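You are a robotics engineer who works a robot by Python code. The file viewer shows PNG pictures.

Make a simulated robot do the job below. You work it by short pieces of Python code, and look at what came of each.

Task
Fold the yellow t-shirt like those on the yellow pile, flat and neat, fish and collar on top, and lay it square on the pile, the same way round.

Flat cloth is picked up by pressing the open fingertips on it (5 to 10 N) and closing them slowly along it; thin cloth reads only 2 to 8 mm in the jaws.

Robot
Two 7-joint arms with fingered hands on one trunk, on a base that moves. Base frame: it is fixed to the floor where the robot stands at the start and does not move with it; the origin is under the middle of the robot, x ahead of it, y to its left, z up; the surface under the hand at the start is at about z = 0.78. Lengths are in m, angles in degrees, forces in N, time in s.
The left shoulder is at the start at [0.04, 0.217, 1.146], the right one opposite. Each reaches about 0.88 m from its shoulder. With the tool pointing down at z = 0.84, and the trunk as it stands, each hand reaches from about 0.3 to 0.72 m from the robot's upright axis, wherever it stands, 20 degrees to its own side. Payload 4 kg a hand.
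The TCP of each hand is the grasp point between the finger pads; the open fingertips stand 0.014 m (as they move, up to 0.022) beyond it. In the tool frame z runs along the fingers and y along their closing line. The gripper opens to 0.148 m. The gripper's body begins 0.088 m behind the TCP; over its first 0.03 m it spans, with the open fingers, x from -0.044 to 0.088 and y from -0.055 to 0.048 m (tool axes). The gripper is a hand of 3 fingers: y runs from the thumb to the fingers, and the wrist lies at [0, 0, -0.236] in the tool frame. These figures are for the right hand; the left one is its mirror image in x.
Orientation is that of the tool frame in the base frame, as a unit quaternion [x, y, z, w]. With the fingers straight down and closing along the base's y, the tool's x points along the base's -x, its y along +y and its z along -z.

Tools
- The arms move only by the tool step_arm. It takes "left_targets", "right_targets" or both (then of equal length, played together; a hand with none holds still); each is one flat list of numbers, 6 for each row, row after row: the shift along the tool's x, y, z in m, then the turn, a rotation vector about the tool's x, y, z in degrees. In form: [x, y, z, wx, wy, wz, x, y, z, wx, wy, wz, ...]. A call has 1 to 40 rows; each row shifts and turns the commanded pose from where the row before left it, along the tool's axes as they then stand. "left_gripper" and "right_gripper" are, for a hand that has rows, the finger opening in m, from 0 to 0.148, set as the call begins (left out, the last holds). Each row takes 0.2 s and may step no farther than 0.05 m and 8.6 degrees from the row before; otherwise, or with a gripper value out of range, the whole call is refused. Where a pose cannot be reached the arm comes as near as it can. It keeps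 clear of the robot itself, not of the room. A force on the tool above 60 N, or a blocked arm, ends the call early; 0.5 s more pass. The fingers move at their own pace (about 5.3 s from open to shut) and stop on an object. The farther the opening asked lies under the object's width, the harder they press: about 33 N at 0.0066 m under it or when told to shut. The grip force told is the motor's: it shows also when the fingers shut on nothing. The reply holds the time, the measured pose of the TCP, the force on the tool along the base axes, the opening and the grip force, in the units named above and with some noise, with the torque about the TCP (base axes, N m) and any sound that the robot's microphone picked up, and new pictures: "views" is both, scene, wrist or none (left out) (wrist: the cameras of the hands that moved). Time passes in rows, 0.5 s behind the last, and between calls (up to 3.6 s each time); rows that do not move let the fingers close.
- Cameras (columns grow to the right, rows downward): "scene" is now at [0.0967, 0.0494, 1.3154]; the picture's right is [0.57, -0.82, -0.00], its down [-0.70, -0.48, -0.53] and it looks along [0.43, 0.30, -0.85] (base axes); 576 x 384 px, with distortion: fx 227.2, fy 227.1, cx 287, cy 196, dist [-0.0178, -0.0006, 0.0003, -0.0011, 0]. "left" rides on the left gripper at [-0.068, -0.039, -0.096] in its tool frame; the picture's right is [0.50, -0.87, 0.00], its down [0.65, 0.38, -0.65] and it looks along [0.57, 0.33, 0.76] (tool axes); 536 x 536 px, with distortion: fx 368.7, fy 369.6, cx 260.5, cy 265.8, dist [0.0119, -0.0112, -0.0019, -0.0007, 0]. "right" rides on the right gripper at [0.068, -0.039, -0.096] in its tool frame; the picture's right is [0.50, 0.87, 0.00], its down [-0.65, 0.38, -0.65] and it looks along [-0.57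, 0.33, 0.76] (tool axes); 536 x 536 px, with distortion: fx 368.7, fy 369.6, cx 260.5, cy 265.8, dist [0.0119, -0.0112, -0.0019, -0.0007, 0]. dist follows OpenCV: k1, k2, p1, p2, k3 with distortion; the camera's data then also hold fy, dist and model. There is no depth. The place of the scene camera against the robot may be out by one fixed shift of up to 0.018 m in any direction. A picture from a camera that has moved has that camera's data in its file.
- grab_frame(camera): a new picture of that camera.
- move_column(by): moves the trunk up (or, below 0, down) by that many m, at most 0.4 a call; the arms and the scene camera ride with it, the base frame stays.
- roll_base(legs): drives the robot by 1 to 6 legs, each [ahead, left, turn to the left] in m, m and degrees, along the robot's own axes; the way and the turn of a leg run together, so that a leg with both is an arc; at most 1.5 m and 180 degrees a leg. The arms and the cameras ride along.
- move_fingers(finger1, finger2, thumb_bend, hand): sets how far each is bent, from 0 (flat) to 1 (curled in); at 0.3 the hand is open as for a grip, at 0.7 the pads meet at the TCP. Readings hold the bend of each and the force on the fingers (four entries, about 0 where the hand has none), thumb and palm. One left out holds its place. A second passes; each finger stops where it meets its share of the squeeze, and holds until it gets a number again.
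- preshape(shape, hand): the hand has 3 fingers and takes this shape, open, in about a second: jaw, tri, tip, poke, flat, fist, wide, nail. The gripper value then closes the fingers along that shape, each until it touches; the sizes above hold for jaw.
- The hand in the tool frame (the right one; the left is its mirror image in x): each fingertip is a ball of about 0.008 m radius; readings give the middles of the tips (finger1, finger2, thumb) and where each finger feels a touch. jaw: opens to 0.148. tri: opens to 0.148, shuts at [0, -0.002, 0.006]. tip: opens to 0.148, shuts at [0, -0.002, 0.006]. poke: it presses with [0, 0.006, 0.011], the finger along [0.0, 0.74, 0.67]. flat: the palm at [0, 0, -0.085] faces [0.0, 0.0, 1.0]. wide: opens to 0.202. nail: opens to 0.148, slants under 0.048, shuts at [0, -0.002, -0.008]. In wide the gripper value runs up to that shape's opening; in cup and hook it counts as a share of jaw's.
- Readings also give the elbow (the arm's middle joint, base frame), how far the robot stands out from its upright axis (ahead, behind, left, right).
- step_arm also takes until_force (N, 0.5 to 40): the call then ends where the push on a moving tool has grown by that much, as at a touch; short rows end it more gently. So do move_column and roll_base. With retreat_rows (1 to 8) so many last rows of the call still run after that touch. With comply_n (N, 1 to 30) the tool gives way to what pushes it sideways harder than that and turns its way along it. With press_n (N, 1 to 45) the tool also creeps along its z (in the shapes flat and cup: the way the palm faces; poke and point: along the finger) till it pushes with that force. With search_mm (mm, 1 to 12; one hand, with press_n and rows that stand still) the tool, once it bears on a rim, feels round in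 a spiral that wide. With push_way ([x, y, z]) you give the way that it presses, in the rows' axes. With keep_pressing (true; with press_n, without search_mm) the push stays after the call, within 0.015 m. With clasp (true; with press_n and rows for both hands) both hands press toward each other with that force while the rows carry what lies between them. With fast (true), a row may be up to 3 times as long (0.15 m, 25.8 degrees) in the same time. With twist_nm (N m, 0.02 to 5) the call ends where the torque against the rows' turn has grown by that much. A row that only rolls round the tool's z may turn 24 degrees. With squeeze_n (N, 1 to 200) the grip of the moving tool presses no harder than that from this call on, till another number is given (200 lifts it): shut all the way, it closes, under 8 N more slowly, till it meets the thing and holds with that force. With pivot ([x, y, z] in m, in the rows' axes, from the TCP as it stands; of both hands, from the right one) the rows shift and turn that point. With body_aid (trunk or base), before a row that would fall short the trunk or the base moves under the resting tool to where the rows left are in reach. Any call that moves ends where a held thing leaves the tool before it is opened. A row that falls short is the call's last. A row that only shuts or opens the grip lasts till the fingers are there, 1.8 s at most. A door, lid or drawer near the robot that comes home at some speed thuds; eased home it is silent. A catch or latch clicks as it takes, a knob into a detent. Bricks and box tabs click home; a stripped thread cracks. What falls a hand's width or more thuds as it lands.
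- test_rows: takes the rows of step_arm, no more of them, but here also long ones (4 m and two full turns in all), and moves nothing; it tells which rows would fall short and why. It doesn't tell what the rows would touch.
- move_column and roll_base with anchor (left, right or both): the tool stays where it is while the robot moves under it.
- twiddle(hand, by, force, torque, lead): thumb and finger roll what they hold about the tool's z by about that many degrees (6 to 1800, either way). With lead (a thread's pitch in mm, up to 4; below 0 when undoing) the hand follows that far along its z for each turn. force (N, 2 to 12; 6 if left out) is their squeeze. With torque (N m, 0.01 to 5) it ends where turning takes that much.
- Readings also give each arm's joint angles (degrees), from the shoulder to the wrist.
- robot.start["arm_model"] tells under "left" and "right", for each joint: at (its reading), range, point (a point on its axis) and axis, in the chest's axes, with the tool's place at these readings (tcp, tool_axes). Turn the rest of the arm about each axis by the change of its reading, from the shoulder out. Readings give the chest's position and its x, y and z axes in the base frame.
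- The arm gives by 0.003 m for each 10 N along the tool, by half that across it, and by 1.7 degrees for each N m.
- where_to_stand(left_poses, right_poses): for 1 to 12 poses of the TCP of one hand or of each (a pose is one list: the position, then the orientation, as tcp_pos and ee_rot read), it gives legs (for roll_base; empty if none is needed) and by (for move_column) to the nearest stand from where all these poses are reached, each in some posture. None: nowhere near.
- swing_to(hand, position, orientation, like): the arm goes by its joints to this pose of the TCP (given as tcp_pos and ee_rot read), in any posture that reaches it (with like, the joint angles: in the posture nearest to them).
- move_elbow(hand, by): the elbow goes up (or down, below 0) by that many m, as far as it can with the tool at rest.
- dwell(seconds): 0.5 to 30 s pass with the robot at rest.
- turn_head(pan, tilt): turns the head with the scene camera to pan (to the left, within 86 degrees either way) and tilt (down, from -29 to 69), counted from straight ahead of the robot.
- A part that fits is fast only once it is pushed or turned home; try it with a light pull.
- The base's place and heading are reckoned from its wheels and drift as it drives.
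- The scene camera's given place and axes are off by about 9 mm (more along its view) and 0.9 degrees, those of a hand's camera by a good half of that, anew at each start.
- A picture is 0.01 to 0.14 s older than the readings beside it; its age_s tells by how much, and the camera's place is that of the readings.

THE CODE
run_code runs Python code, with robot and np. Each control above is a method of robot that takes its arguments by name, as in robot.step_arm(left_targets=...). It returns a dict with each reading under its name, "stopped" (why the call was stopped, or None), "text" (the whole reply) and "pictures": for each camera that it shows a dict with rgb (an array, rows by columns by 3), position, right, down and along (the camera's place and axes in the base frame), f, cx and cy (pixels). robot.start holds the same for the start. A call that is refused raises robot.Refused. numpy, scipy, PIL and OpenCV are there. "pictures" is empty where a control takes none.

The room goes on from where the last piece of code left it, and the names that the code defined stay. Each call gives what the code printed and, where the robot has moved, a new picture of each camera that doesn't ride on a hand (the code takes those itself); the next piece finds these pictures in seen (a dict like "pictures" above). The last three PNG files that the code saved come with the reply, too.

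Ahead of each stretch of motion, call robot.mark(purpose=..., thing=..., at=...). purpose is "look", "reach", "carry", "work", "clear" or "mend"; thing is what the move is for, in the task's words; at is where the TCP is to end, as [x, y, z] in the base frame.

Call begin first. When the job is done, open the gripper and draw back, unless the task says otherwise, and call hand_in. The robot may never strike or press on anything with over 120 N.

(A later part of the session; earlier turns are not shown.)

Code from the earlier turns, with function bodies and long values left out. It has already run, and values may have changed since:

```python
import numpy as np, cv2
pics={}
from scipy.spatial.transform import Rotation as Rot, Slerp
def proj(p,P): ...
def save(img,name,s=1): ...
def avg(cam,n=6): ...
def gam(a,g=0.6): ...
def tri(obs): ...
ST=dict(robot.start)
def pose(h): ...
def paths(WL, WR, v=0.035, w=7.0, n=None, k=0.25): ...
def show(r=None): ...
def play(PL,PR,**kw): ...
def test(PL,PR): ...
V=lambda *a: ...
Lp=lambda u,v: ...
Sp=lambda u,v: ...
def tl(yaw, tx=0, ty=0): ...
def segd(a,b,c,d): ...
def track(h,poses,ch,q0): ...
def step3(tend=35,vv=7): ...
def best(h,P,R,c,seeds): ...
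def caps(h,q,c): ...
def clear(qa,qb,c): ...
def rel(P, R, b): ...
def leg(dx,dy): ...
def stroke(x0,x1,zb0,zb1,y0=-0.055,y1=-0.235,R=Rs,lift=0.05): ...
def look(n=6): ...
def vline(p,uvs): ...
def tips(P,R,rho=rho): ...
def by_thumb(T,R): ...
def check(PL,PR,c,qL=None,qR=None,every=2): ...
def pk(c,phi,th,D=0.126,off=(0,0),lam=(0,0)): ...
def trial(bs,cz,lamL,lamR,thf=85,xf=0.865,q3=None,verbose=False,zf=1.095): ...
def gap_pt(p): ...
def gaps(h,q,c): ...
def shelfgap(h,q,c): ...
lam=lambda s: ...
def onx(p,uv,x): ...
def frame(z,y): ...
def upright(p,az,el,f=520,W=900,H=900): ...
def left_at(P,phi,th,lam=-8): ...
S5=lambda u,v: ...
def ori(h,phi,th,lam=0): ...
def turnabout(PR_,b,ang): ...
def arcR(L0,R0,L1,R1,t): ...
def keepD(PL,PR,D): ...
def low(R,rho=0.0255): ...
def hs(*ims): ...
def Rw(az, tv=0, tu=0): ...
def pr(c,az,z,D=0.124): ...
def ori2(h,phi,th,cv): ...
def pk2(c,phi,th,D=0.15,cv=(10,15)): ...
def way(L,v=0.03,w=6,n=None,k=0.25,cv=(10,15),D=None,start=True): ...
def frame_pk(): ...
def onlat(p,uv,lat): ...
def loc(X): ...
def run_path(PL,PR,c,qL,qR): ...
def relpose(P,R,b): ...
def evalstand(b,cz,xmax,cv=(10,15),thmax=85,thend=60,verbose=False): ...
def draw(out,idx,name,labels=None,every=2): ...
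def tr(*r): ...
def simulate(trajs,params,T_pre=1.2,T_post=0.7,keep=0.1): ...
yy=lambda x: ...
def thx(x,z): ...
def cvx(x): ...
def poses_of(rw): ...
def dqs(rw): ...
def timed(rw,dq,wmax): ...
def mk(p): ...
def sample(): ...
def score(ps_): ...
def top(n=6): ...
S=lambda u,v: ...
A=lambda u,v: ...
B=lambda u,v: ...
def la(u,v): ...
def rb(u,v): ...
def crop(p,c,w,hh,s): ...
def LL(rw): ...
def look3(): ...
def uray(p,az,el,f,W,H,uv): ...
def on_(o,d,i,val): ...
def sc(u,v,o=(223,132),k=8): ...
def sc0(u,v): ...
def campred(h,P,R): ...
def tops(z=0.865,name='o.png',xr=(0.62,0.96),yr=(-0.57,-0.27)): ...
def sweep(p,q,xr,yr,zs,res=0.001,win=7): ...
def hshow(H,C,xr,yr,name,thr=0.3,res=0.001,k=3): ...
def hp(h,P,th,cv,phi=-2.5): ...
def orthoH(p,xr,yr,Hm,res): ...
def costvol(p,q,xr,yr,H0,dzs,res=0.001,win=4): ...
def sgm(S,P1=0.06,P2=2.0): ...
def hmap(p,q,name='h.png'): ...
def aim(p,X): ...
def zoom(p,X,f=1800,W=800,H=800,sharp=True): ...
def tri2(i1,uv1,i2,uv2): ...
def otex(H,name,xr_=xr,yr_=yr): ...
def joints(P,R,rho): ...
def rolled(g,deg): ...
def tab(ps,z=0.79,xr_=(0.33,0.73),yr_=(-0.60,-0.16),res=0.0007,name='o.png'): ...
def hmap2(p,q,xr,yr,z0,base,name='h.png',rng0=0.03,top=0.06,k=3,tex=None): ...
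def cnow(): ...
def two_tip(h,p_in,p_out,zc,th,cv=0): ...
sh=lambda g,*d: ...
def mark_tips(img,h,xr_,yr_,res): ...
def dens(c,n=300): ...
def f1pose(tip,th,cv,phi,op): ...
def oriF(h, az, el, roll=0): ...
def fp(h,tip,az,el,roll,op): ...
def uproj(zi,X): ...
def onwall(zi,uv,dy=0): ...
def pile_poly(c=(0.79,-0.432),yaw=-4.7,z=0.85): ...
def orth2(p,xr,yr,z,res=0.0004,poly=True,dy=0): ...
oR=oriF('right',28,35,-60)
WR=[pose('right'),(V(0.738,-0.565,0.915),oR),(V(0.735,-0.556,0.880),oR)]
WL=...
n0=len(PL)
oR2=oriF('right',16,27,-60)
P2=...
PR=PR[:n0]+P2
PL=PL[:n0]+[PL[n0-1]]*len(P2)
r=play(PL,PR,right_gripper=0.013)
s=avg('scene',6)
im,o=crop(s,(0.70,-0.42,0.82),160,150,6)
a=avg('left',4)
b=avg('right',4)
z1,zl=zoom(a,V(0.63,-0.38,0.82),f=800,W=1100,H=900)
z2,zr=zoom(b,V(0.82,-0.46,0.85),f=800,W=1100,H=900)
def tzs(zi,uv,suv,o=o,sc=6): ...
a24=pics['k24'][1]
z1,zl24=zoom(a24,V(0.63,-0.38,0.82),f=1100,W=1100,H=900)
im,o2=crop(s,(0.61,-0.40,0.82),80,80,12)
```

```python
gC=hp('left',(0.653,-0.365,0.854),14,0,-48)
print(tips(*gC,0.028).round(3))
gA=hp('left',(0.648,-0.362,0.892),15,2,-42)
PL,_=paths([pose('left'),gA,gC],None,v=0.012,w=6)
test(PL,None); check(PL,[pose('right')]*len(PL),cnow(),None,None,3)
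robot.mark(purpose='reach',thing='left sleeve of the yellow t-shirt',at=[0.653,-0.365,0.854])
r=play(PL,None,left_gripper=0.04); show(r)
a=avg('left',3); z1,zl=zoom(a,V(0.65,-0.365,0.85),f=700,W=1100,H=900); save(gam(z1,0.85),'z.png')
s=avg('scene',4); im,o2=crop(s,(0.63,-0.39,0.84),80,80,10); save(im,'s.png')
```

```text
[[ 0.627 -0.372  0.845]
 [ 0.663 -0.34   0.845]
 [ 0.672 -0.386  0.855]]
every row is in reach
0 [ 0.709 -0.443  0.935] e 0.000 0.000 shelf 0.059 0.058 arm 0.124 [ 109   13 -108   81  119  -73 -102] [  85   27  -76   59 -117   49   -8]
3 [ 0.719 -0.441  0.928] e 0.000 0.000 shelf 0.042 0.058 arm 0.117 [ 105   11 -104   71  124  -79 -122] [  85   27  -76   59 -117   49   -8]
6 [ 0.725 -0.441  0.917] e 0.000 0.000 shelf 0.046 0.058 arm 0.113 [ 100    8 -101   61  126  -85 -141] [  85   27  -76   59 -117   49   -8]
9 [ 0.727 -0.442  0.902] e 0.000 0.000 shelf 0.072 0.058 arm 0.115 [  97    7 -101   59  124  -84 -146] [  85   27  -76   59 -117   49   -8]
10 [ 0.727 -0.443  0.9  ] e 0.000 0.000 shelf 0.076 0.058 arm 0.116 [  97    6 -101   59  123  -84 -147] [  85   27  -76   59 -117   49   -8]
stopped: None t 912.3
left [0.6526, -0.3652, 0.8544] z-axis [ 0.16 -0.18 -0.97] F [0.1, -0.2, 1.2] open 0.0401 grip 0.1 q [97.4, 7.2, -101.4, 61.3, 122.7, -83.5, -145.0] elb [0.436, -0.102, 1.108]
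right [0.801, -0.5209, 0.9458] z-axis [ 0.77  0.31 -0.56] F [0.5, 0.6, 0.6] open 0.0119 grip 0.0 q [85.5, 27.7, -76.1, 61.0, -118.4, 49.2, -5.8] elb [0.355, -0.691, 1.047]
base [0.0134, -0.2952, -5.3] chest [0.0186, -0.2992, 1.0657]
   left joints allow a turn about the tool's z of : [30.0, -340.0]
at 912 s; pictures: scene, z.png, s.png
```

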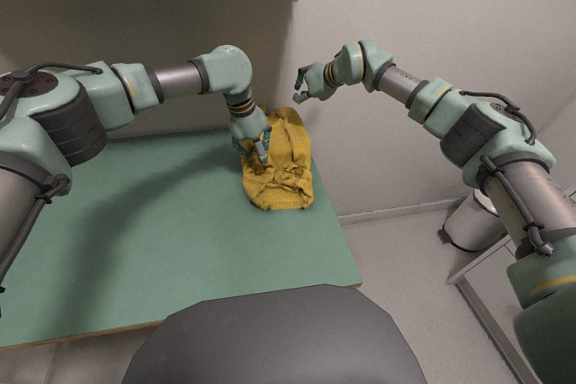

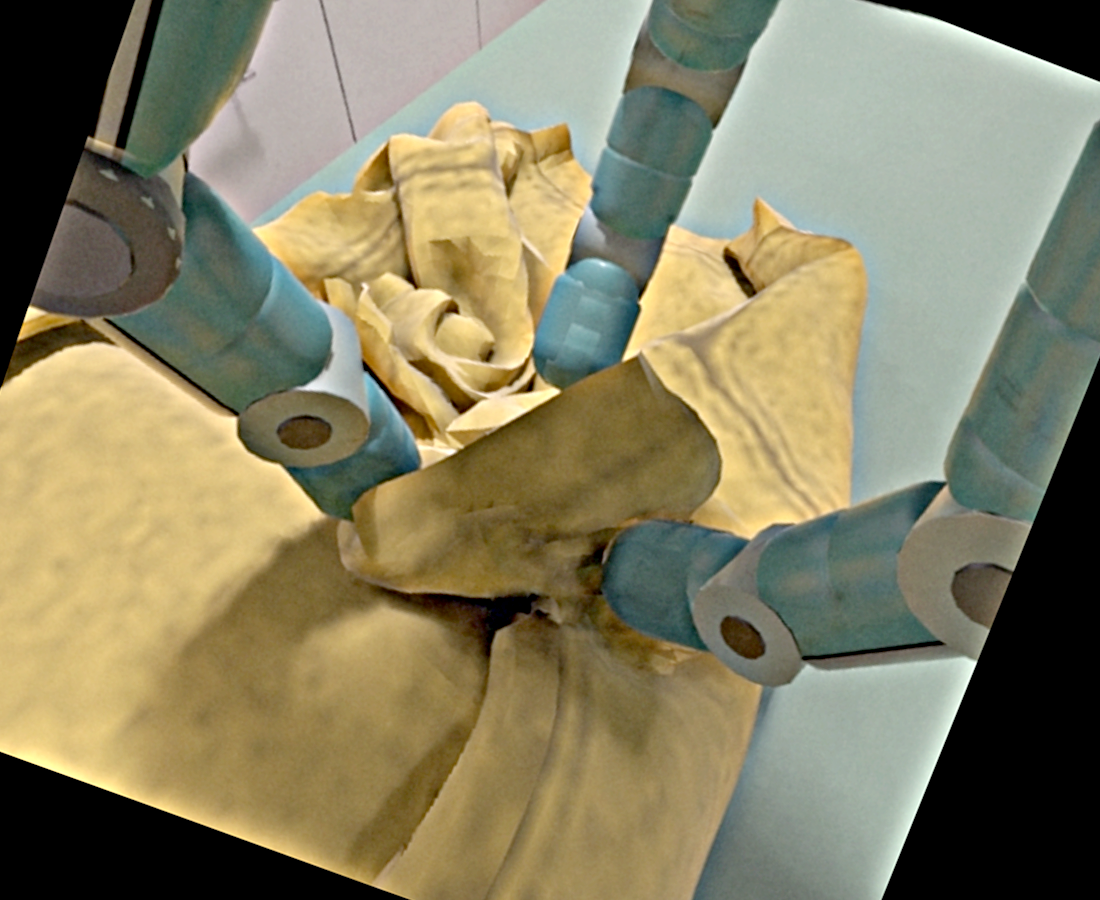

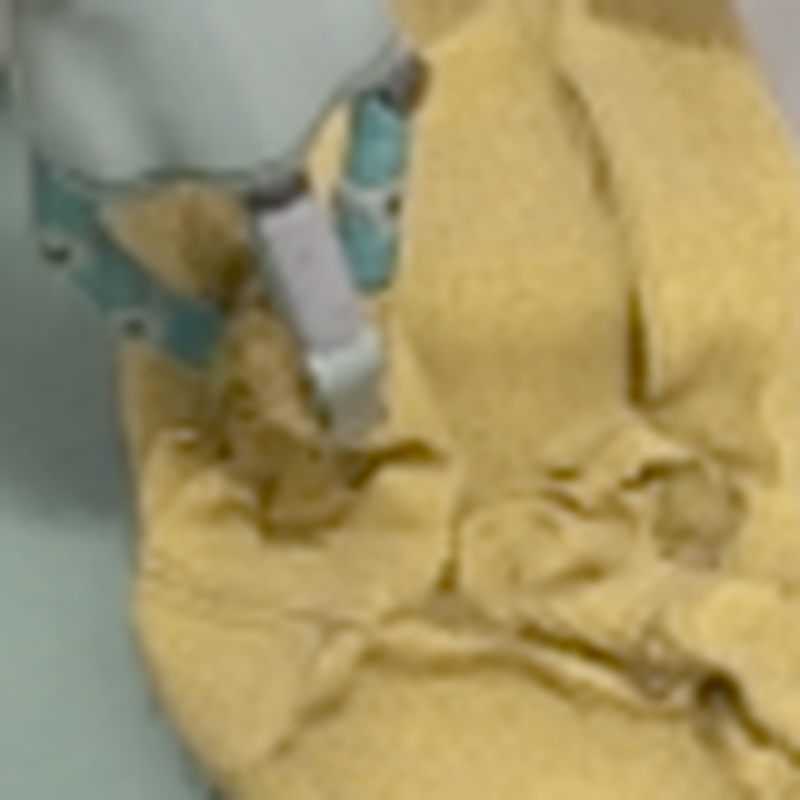

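```python
g=pose('left')
r=play([g]*9,None,left_gripper=0.0,squeeze_n=14); print(ST['left_fingertips'],ST['left_finger_force'])
W=[pose('left'),hp('left',(0.635,-0.385,0.885),14,8,-40),hp('left',(0.605,-0.425,0.895),14,15,-30)]
PL,_=paths(W,None,v=0.01,w=5); test(PL,None); check(PL,[pose('right')]*len(PL),cnow(),None,None,4)
robot.mark(purpose='mend',thing='left sleeve of the yellow t-shirt',at=[0.605,-0.425,0.895])
r=play(PL,None); show(r)
a=avg('left',2); z1,zl=zoom(a,V(0.61,-0.39,0.84),f=600,W=1100,H=900); save(gam(z1,0.85),'z.png')
s=avg('scene',6); im,o2=crop(s,(0.63,-0.40,0.84),110,110,8); save(im,'s.png')
```

```text
[[-0.008, 0.0066, 0.0074], [0.0077, 0.0008, 0.0079], [0.0, -0.0055, 0.007]] 14.4
every row is in reach
0 [ 0.726 -0.443  0.902] e 0.000 0.000 shelf 0.073 0.058 arm 0.115 [  97    7 -101   59  124  -84 -146] [  85   27  -76   59 -117   49   -8]
4 [ 0.719 -0.452  0.915] e 0.000 0.000 shelf 0.050 0.058 arm 0.104 [  99    7  -99   59  130  -86 -141] [  85   27  -76   59 -117   49   -8]
8 [ 0.709 -0.465  0.92 ] e 0.000 0.000 shelf 0.050 0.058 arm 0.093 [ 100    6  -99   62  131  -82 -133] [  85   27  -76   59 -117   49   -8]
11 [ 0.703 -0.473  0.92 ] e 0.000 0.000 shelf 0.054 0.058 arm 0.088 [ 100    6  -99   64  131  -79 -128] [  85   27  -76   59 -117   49   -8]
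stopped: None t 919.3
left [0.604, -0.4251, 0.8948] z-axis [ 0.07 -0.34 -0.94] F [0.6, -0.4, 0.7] open 0.0 grip 13.7 q [100.7, 6.4, -99.7, 66.1, 131.0, -79.1, -127.4] elb [0.432, -0.107, 1.129]
right [0.801, -0.5209, 0.9458] z-axis [ 0.77  0.31 -0.56] F [0.7, 0.3, 0.8] open 0.0119 grip 0.1 q [85.5, 27.7, -76.1, 61.0, -118.3, 49.3, -5.9] elb [0.355, -0.691, 1.047]
base [0.0134, -0.2952, -5.3] chest [0.0185, -0.2993, 1.0651]
   left joints allow a turn about the tool's z of : [50.0, -320.0]
at 919 s; pictures: scene, z.png, s.png
```

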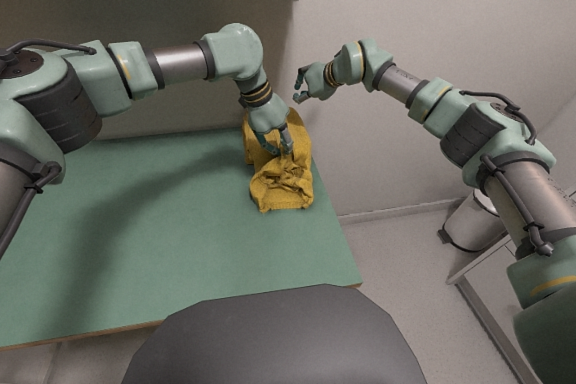

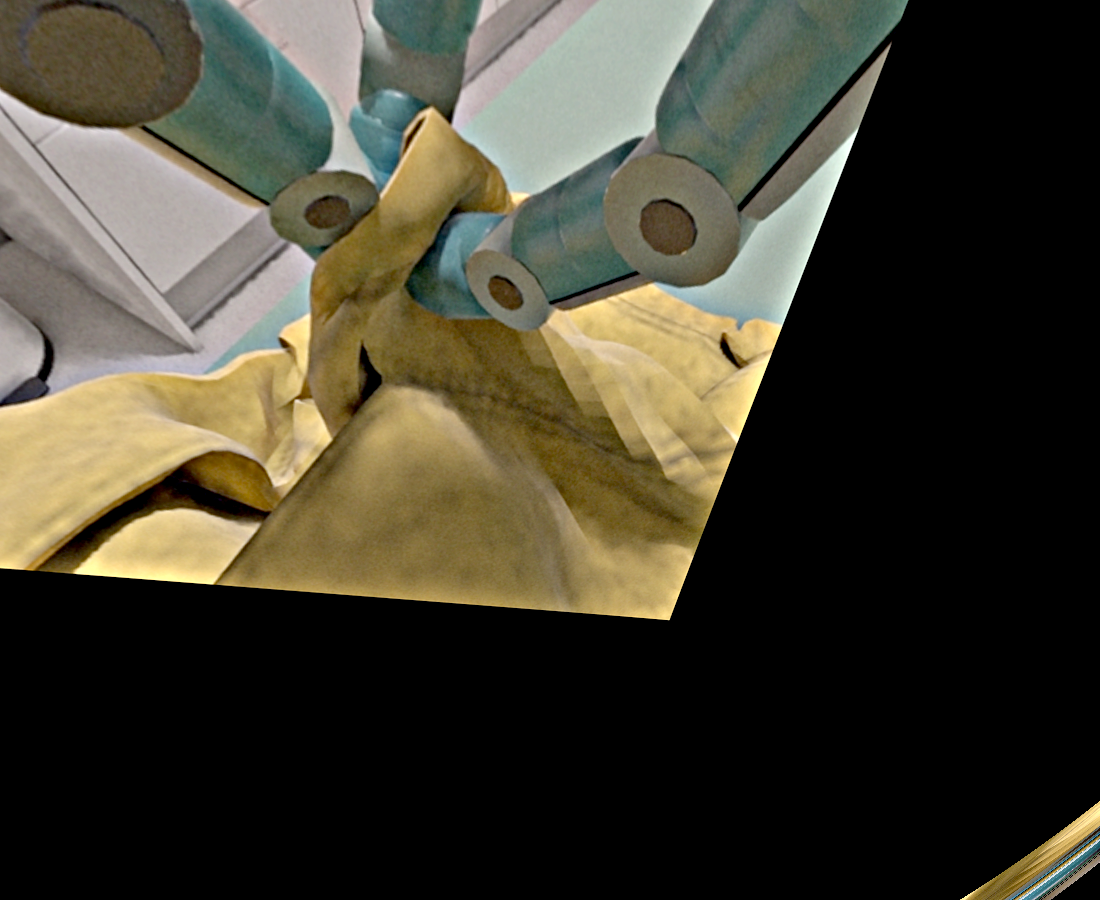

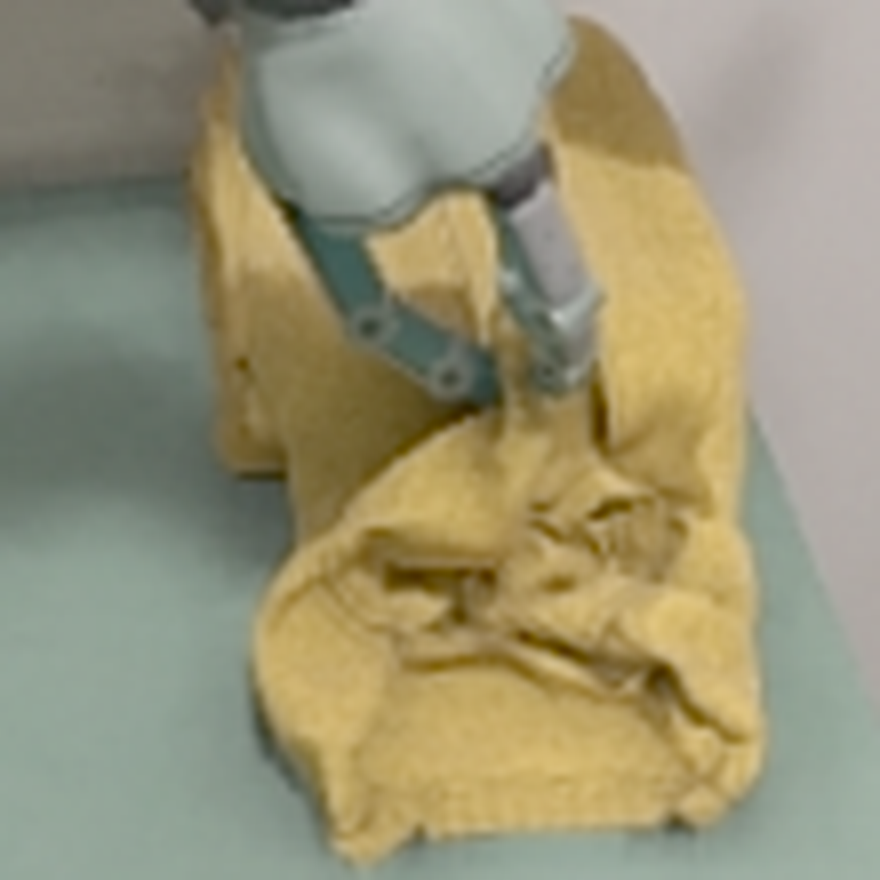

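```python
s=avg('scene',12); im,o2=crop(s,(0.58,-0.40,0.82),70,70,14); 
im=im.astype('f4'); im=np.clip(im+1.2*(im-cv2.GaussianBlur(im,(0,0),18)),0,255).astype('u1'); save(im,'s.png')
save(gam(a['rgb']),'a.png',1.8)
```

```text
at 919 s; pictures: s.png, a.png
```

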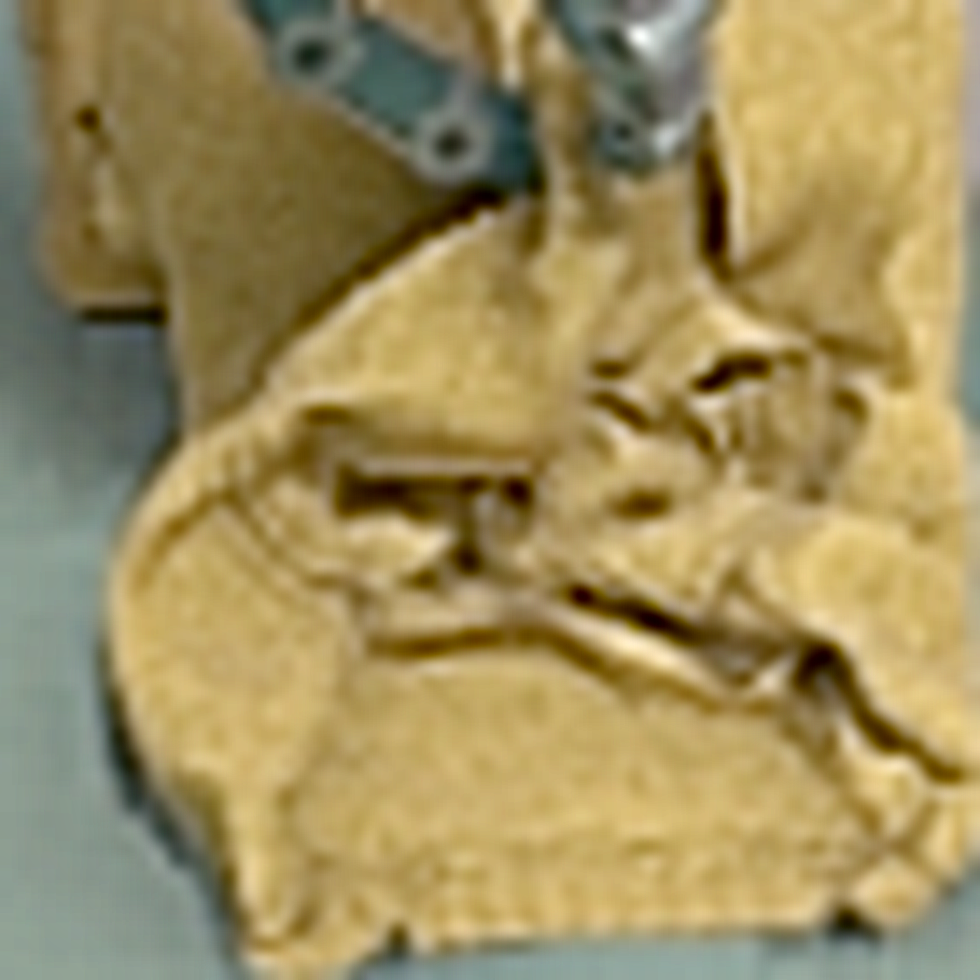

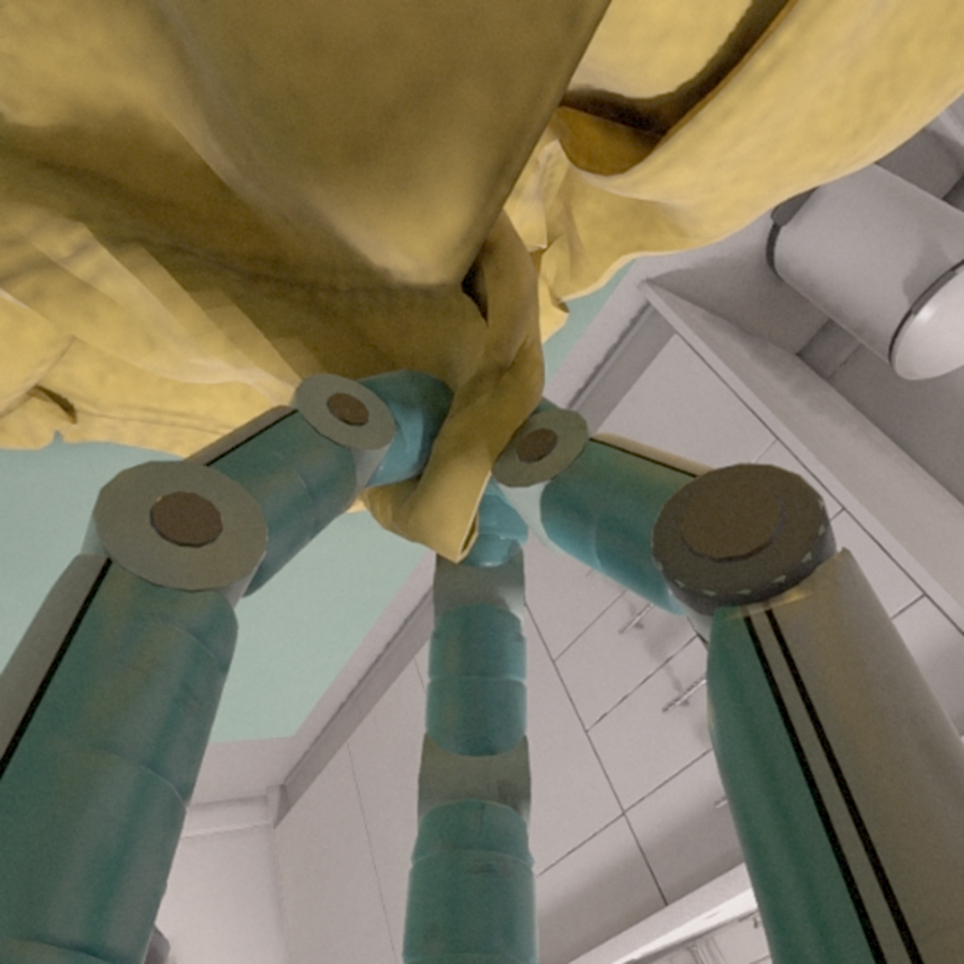

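```python
W=[pose('left'),hp('left',(0.616,-0.368,0.876),12,8,-35),hp('left',(0.620,-0.400,0.854),10,4,-35),hp('left',(0.620,-0.432,0.838),10,0,-35)]
P1,_=paths(W[:2],None,v=0.009,w=5); P2,_=paths(W[1:],None,v=0.009,w=5); PL=P1+P2
test(PL,None); check(PL,[pose('right')]*len(PL),cnow(),None,None,6)
robot.mark(purpose='work',thing='left sleeve of the yellow t-shirt',at=[0.62,-0.432,0.838])
r=play(PL,None); show(r)
a=avg('left',2); save(gam(a['rgb']),'a.png',1.6)
s=avg('scene',6); im,o2=crop(s,(0.63,-0.40,0.84),110,110,8); save(im,'s.png')
save(orth2(s,(0.44,0.80),(-0.58,-0.28),0.81,res=0.0005,dy=0.003,poly=False),'o.png')
```

```text
every row is in reach
0 [ 0.703 -0.471  0.92 ] e 0.000 0.000 shelf 0.054 0.058 arm 0.090 [ 100    6 -100   64  132  -80 -129] [  85   27  -76   59 -117   49   -8]
6 [ 0.708 -0.449  0.912] e 0.000 0.000 shelf 0.061 0.058 arm 0.121 [ 100    9 -102   67  130  -83 -131] [  85   27  -76   59 -117   49   -8]
12 [ 0.71  -0.454  0.904] e 0.000 0.000 shelf 0.073 0.058 arm 0.101 [  99    5 -104   62  129  -84 -131] [  85   27  -76   59 -117   49   -8]
18 [ 0.71  -0.475  0.893] e 0.000 0.000 shelf 0.094 0.058 arm 0.043 [  98   -5 -106   52  127  -86 -129] [  85   27  -76   59 -117   49   -8]
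19 [ 0.71  -0.476  0.892] e 0.000 0.000 shelf 0.095 0.058 arm 0.039 [  97   -6 -107   52  127  -86 -129] [  85   27  -76   59 -117   49   -8]
stopped: None t 924.0
left [0.6208, -0.4322, 0.838] z-axis [ 0.15 -0.1  -0.98] F [0.3, -0.3, 0.9] open 0.0 grip 14.3 q [97.5, -4.7, -105.5, 54.2, 125.4, -85.9, -127.0] elb [0.425, -0.177, 1.107]
right [0.801, -0.5209, 0.9458] z-axis [ 0.77  0.31 -0.56] F [0.8, 0.3, 0.6] open 0.0119 grip 0.1 q [85.4, 27.7, -76.1, 61.0, -118.4, 49.1, -5.7] elb [0.355, -0.691, 1.048]
base [0.0134, -0.2952, -5.3] chest [0.0185, -0.2996, 1.0669]
   left joints allow a turn about the tool's z of : [50.0, -320.0]
at 924 s; pictures: scene, a.png, s.png, o.png
```

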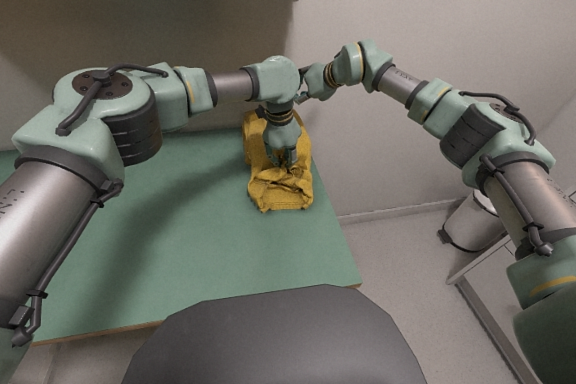

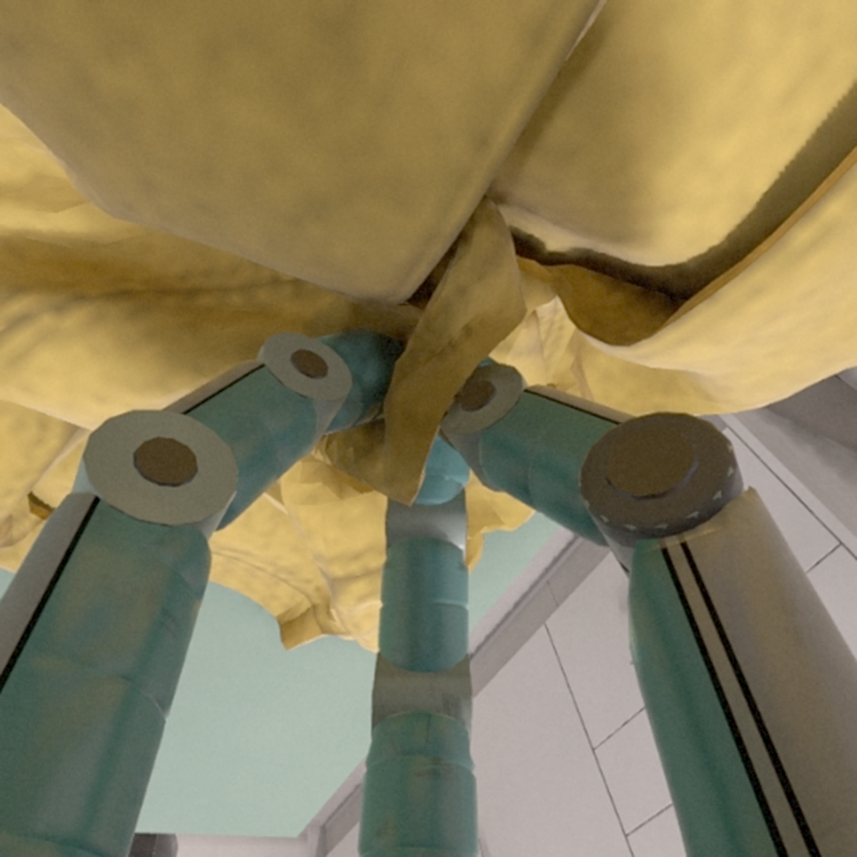

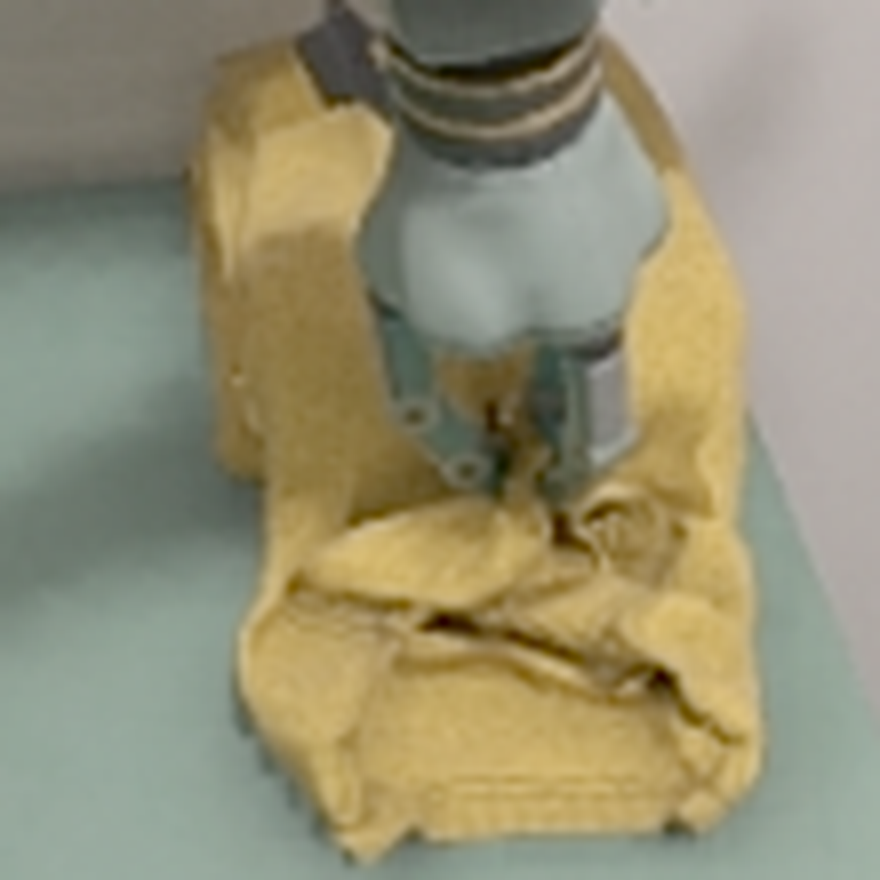

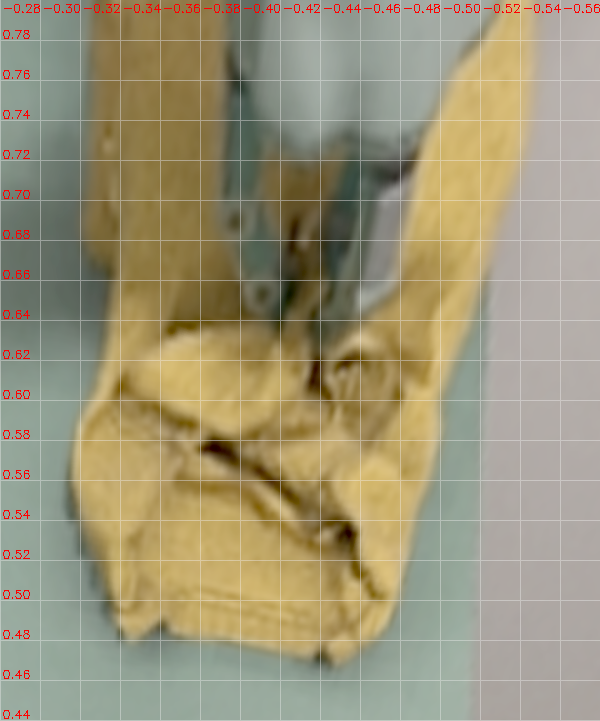

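```python
g=pose('left')
gl,gr=pk2((0.535,-0.408,0.925),-6,12,0.22,(10,14))
P1,_=paths([g,sh(g,0,-0.014,0.008)],None,n=5,k=0.1)
P2,_=paths([P1[-1],hp('left',(0.612,-0.448,0.885),10,5,-32),hp('left',(0.575,-0.38,0.92),11,8,-20),gl],None,v=0.018,w=5,k=0.2)
PL=P1+P2
_,PR=paths(None,[pose('right'),(V(0.70,-0.565,0.935),Slerp([0,1],Rot.concatenate([pose('right')[1],gr[1]]))(0.35)),(V(0.58,-0.555,0.93),Slerp([0,1],Rot.concatenate([pose('right')[1],gr[1]]))(0.8)),gr],n=len(PL))
print(len(PL)); test(PL,PR); check(PL,PR,cnow(),None,None,2);
```

```text
19
every row is in reach
0 [ 0.708 -0.48   0.892] e 0.000 0.000 shelf 0.094 0.058 arm 0.039 [  97   -6 -105   51  126  -87 -129] [  85   28  -76   60 -118   50   -6]
2 [ 0.698 -0.489  0.893] e 0.000 0.000 shelf 0.091 0.061 arm 0.042 [  97   -7 -105   49  127  -87 -129] [  86   31  -78   65 -119   54   -3]
4 [ 0.683 -0.5    0.892] e 0.000 0.000 shelf 0.088 0.069 arm 0.048 [  97   -8 -105   48  127  -88 -129] [  87   35  -79   72 -119   59    1]
6 [ 0.663 -0.506  0.901] e 0.000 0.000 shelf 0.068 0.078 arm 0.049 [  99   -7 -103   48  130  -89 -128] [  89   39  -81   79 -120   66    5]
8 [ 0.64  -0.505  0.913] e 0.000 0.000 shelf 0.048 0.083 arm 0.039 [ 101   -4 -102   53  133  -89 -124] [  92   42  -83   85 -120   73   10]
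10 [ 0.612 -0.49   0.921] e 0.000 0.000 shelf 0.047 0.088 arm 0.057 [ 105    3 -103   66  132  -86 -115] [  94   44  -84   91 -119   80   15]
12 [ 0.584 -0.469  0.925] e 0.000 0.000 shelf 0.057 0.094 arm 0.087 [ 108   10 -105   78  130  -82 -107] [  96   45  -85   95 -118   87   19]
14 [ 0.561 -0.448  0.926] e 0.000 0.000 shelf 0.072 0.101 arm 0.108 [ 111   16 -107   87  128  -79  -99] [  97   46  -86  100 -116   92   23]
16 [ 0.544 -0.423  0.926] e 0.000 0.000 shelf 0.087 0.106 arm 0.123 [ 113   21 -109   95  125  -77  -92] [  97   45  -86  103 -116   95   28]
18 [ 0.535 -0.408  0.925] e 0.000 0.000 shelf 0.095 0.110 arm 0.131 [ 114   24 -110   99  124  -76  -89] [  97   44  -86  104 -115   96   31]
at 924 s; pictures: scene
```

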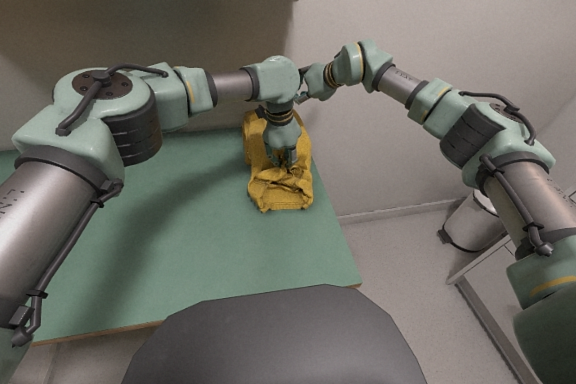

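```python
robot.mark(purpose='reach',thing='shoulders of the yellow t-shirt',at=[0.535,-0.408,0.925])
r=play(PL,PR,left_gripper=0.06,right_gripper=0.06); show(r)
s=avg('scene',6); im,o=crop(s,(0.70,-0.42,0.82),160,150,6); save(im,'s.png'); print(o)
a=avg('left',4); b=avg('right',4)
z1,zl=zoom(a,V(0.56,-0.41,0.80),f=750,W=1000,H=900); z2,zr=zoom(b,V(0.56,-0.41,0.80),f=750,W=1000,H=900); save(gam(np.hstack([z1,z2]),0.85),'z.png')
pics['k26']=(s,a,b); print(a['position'],b['position'])
Hh,Cc=hmap2(a,b,(0.45,0.70),(-0.53,-0.29),0.805,0.7805,rng0=0.04)
```

```text
stopped: None t 928.5
left [0.5455, -0.2988, 0.9254] z-axis [ 0.18 -0.19 -0.96] F [0.3, -1.1, 0.4] open 0.0605 grip 0.1 q [116.2, 23.1, -111.7, 99.9, 124.5, -74.1, -88.6] elb [0.398, 0.002, 1.211]
right [0.5225, -0.5162, 0.9251] z-axis [ 0.23  0.22 -0.95] F [1.2, -0.4, 0.0] open 0.058 grip 0.0 q [97.2, 45.1, -84.5, 105.7, -115.5, 96.5, 31.6] elb [0.287, -0.779, 1.105]
base [0.0134, -0.2952, -5.3] chest [0.0176, -0.299, 1.0668]
   left joints allow a turn about the tool's z of : [130.0, -290.0]
   right joints allow a turn about the tool's z of : [170.0, -200.0]
(195, 75)
[ 0.5757 -0.219   1.0155] [ 0.5345 -0.6069  1.0085]
at 928 s; pictures: scene, s.png, z.png, h.png
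```

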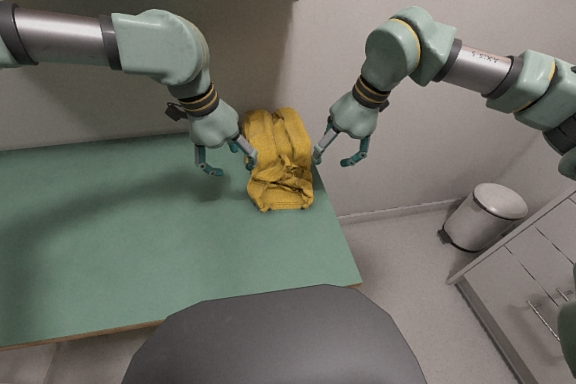

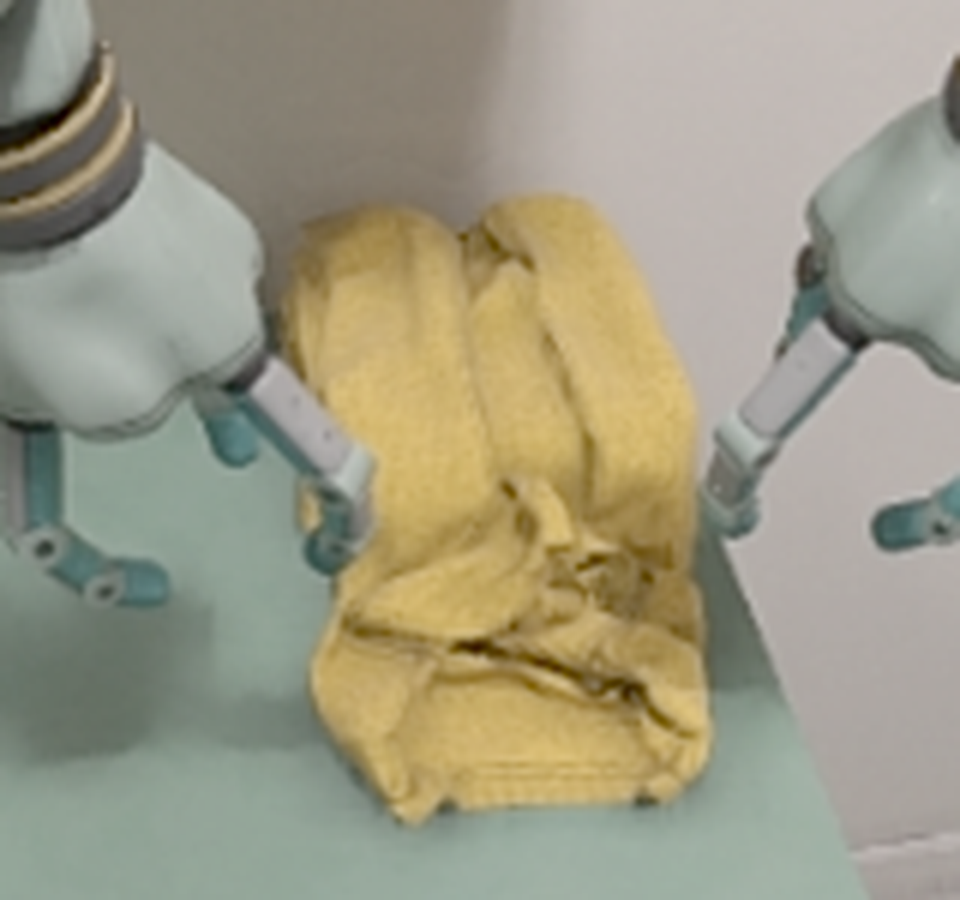

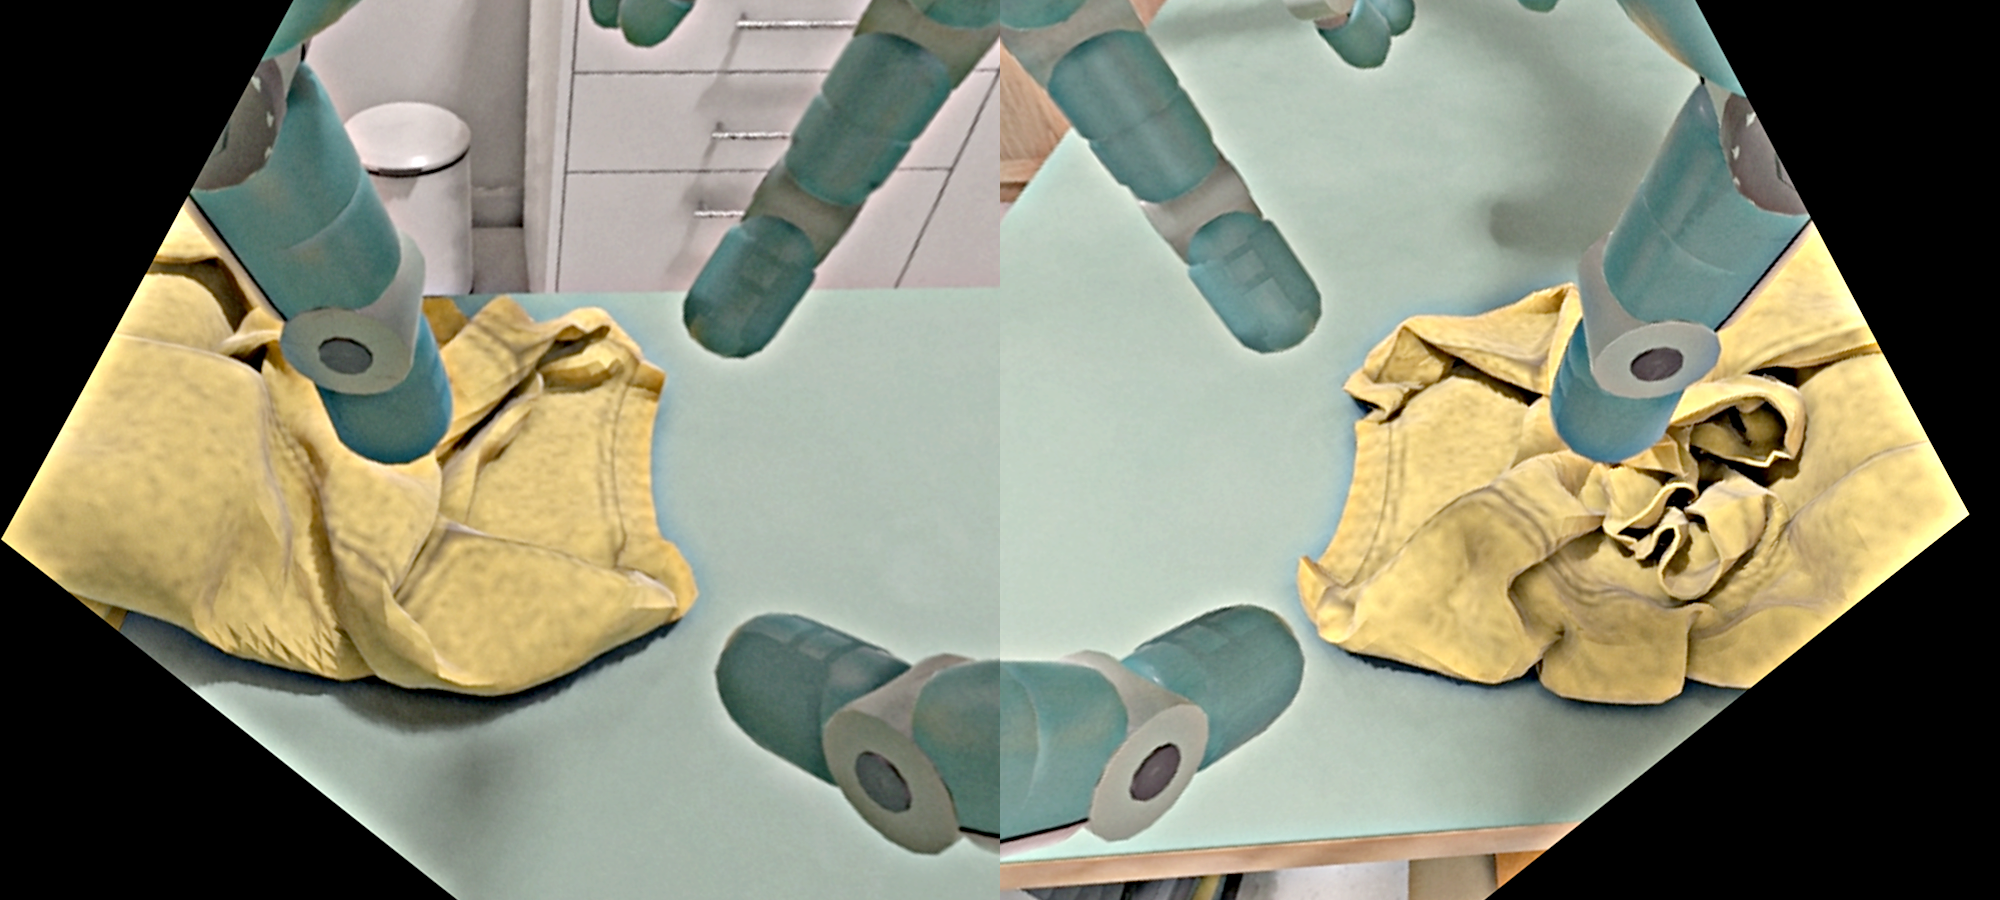

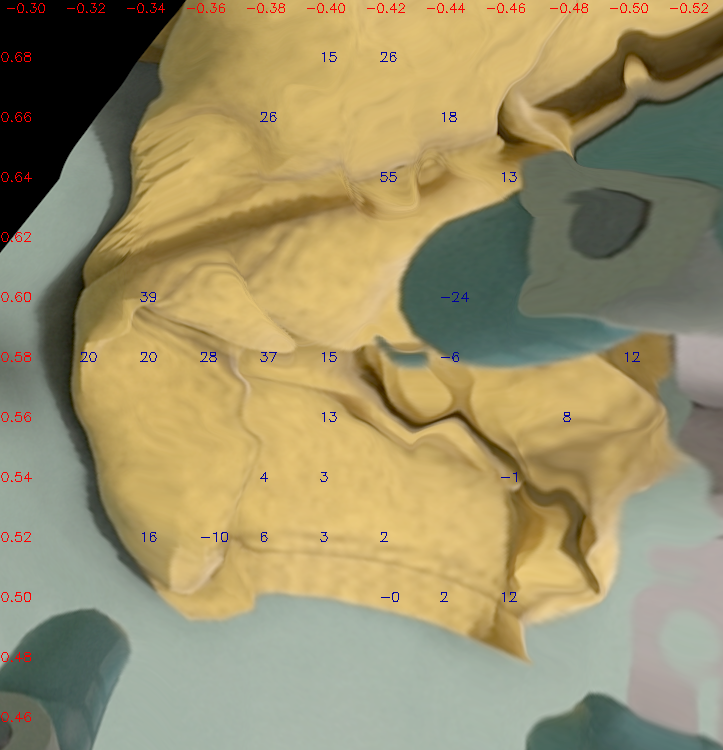

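```python
XL=V(0.525,-0.355,0.79); XR=V(0.515,-0.478,0.79)
l1,zl1=zoom(a,XL,f=1700,W=800,H=700); l2,zl2=zoom(b,XL,f=2200,W=800,H=700)
r1,zr1=zoom(a,XR,f=2200,W=800,H=700); r2,zr2=zoom(b,XR,f=1700,W=800,H=700)
save(gam(np.vstack([np.hstack([l1,l2]),np.hstack([r1,r2])]),0.85),'z.png')
save(np.hstack([orth2(a,(0.46,0.64),(-0.42,-0.29),0.795,res=0.00025,poly=False),orth2(b,(0.46,0.64),(-0.54,-0.41),0.795,res=0.00025,poly=False)]),'o.png')
```

```text
at 928 s; pictures: z.png, o.png
```

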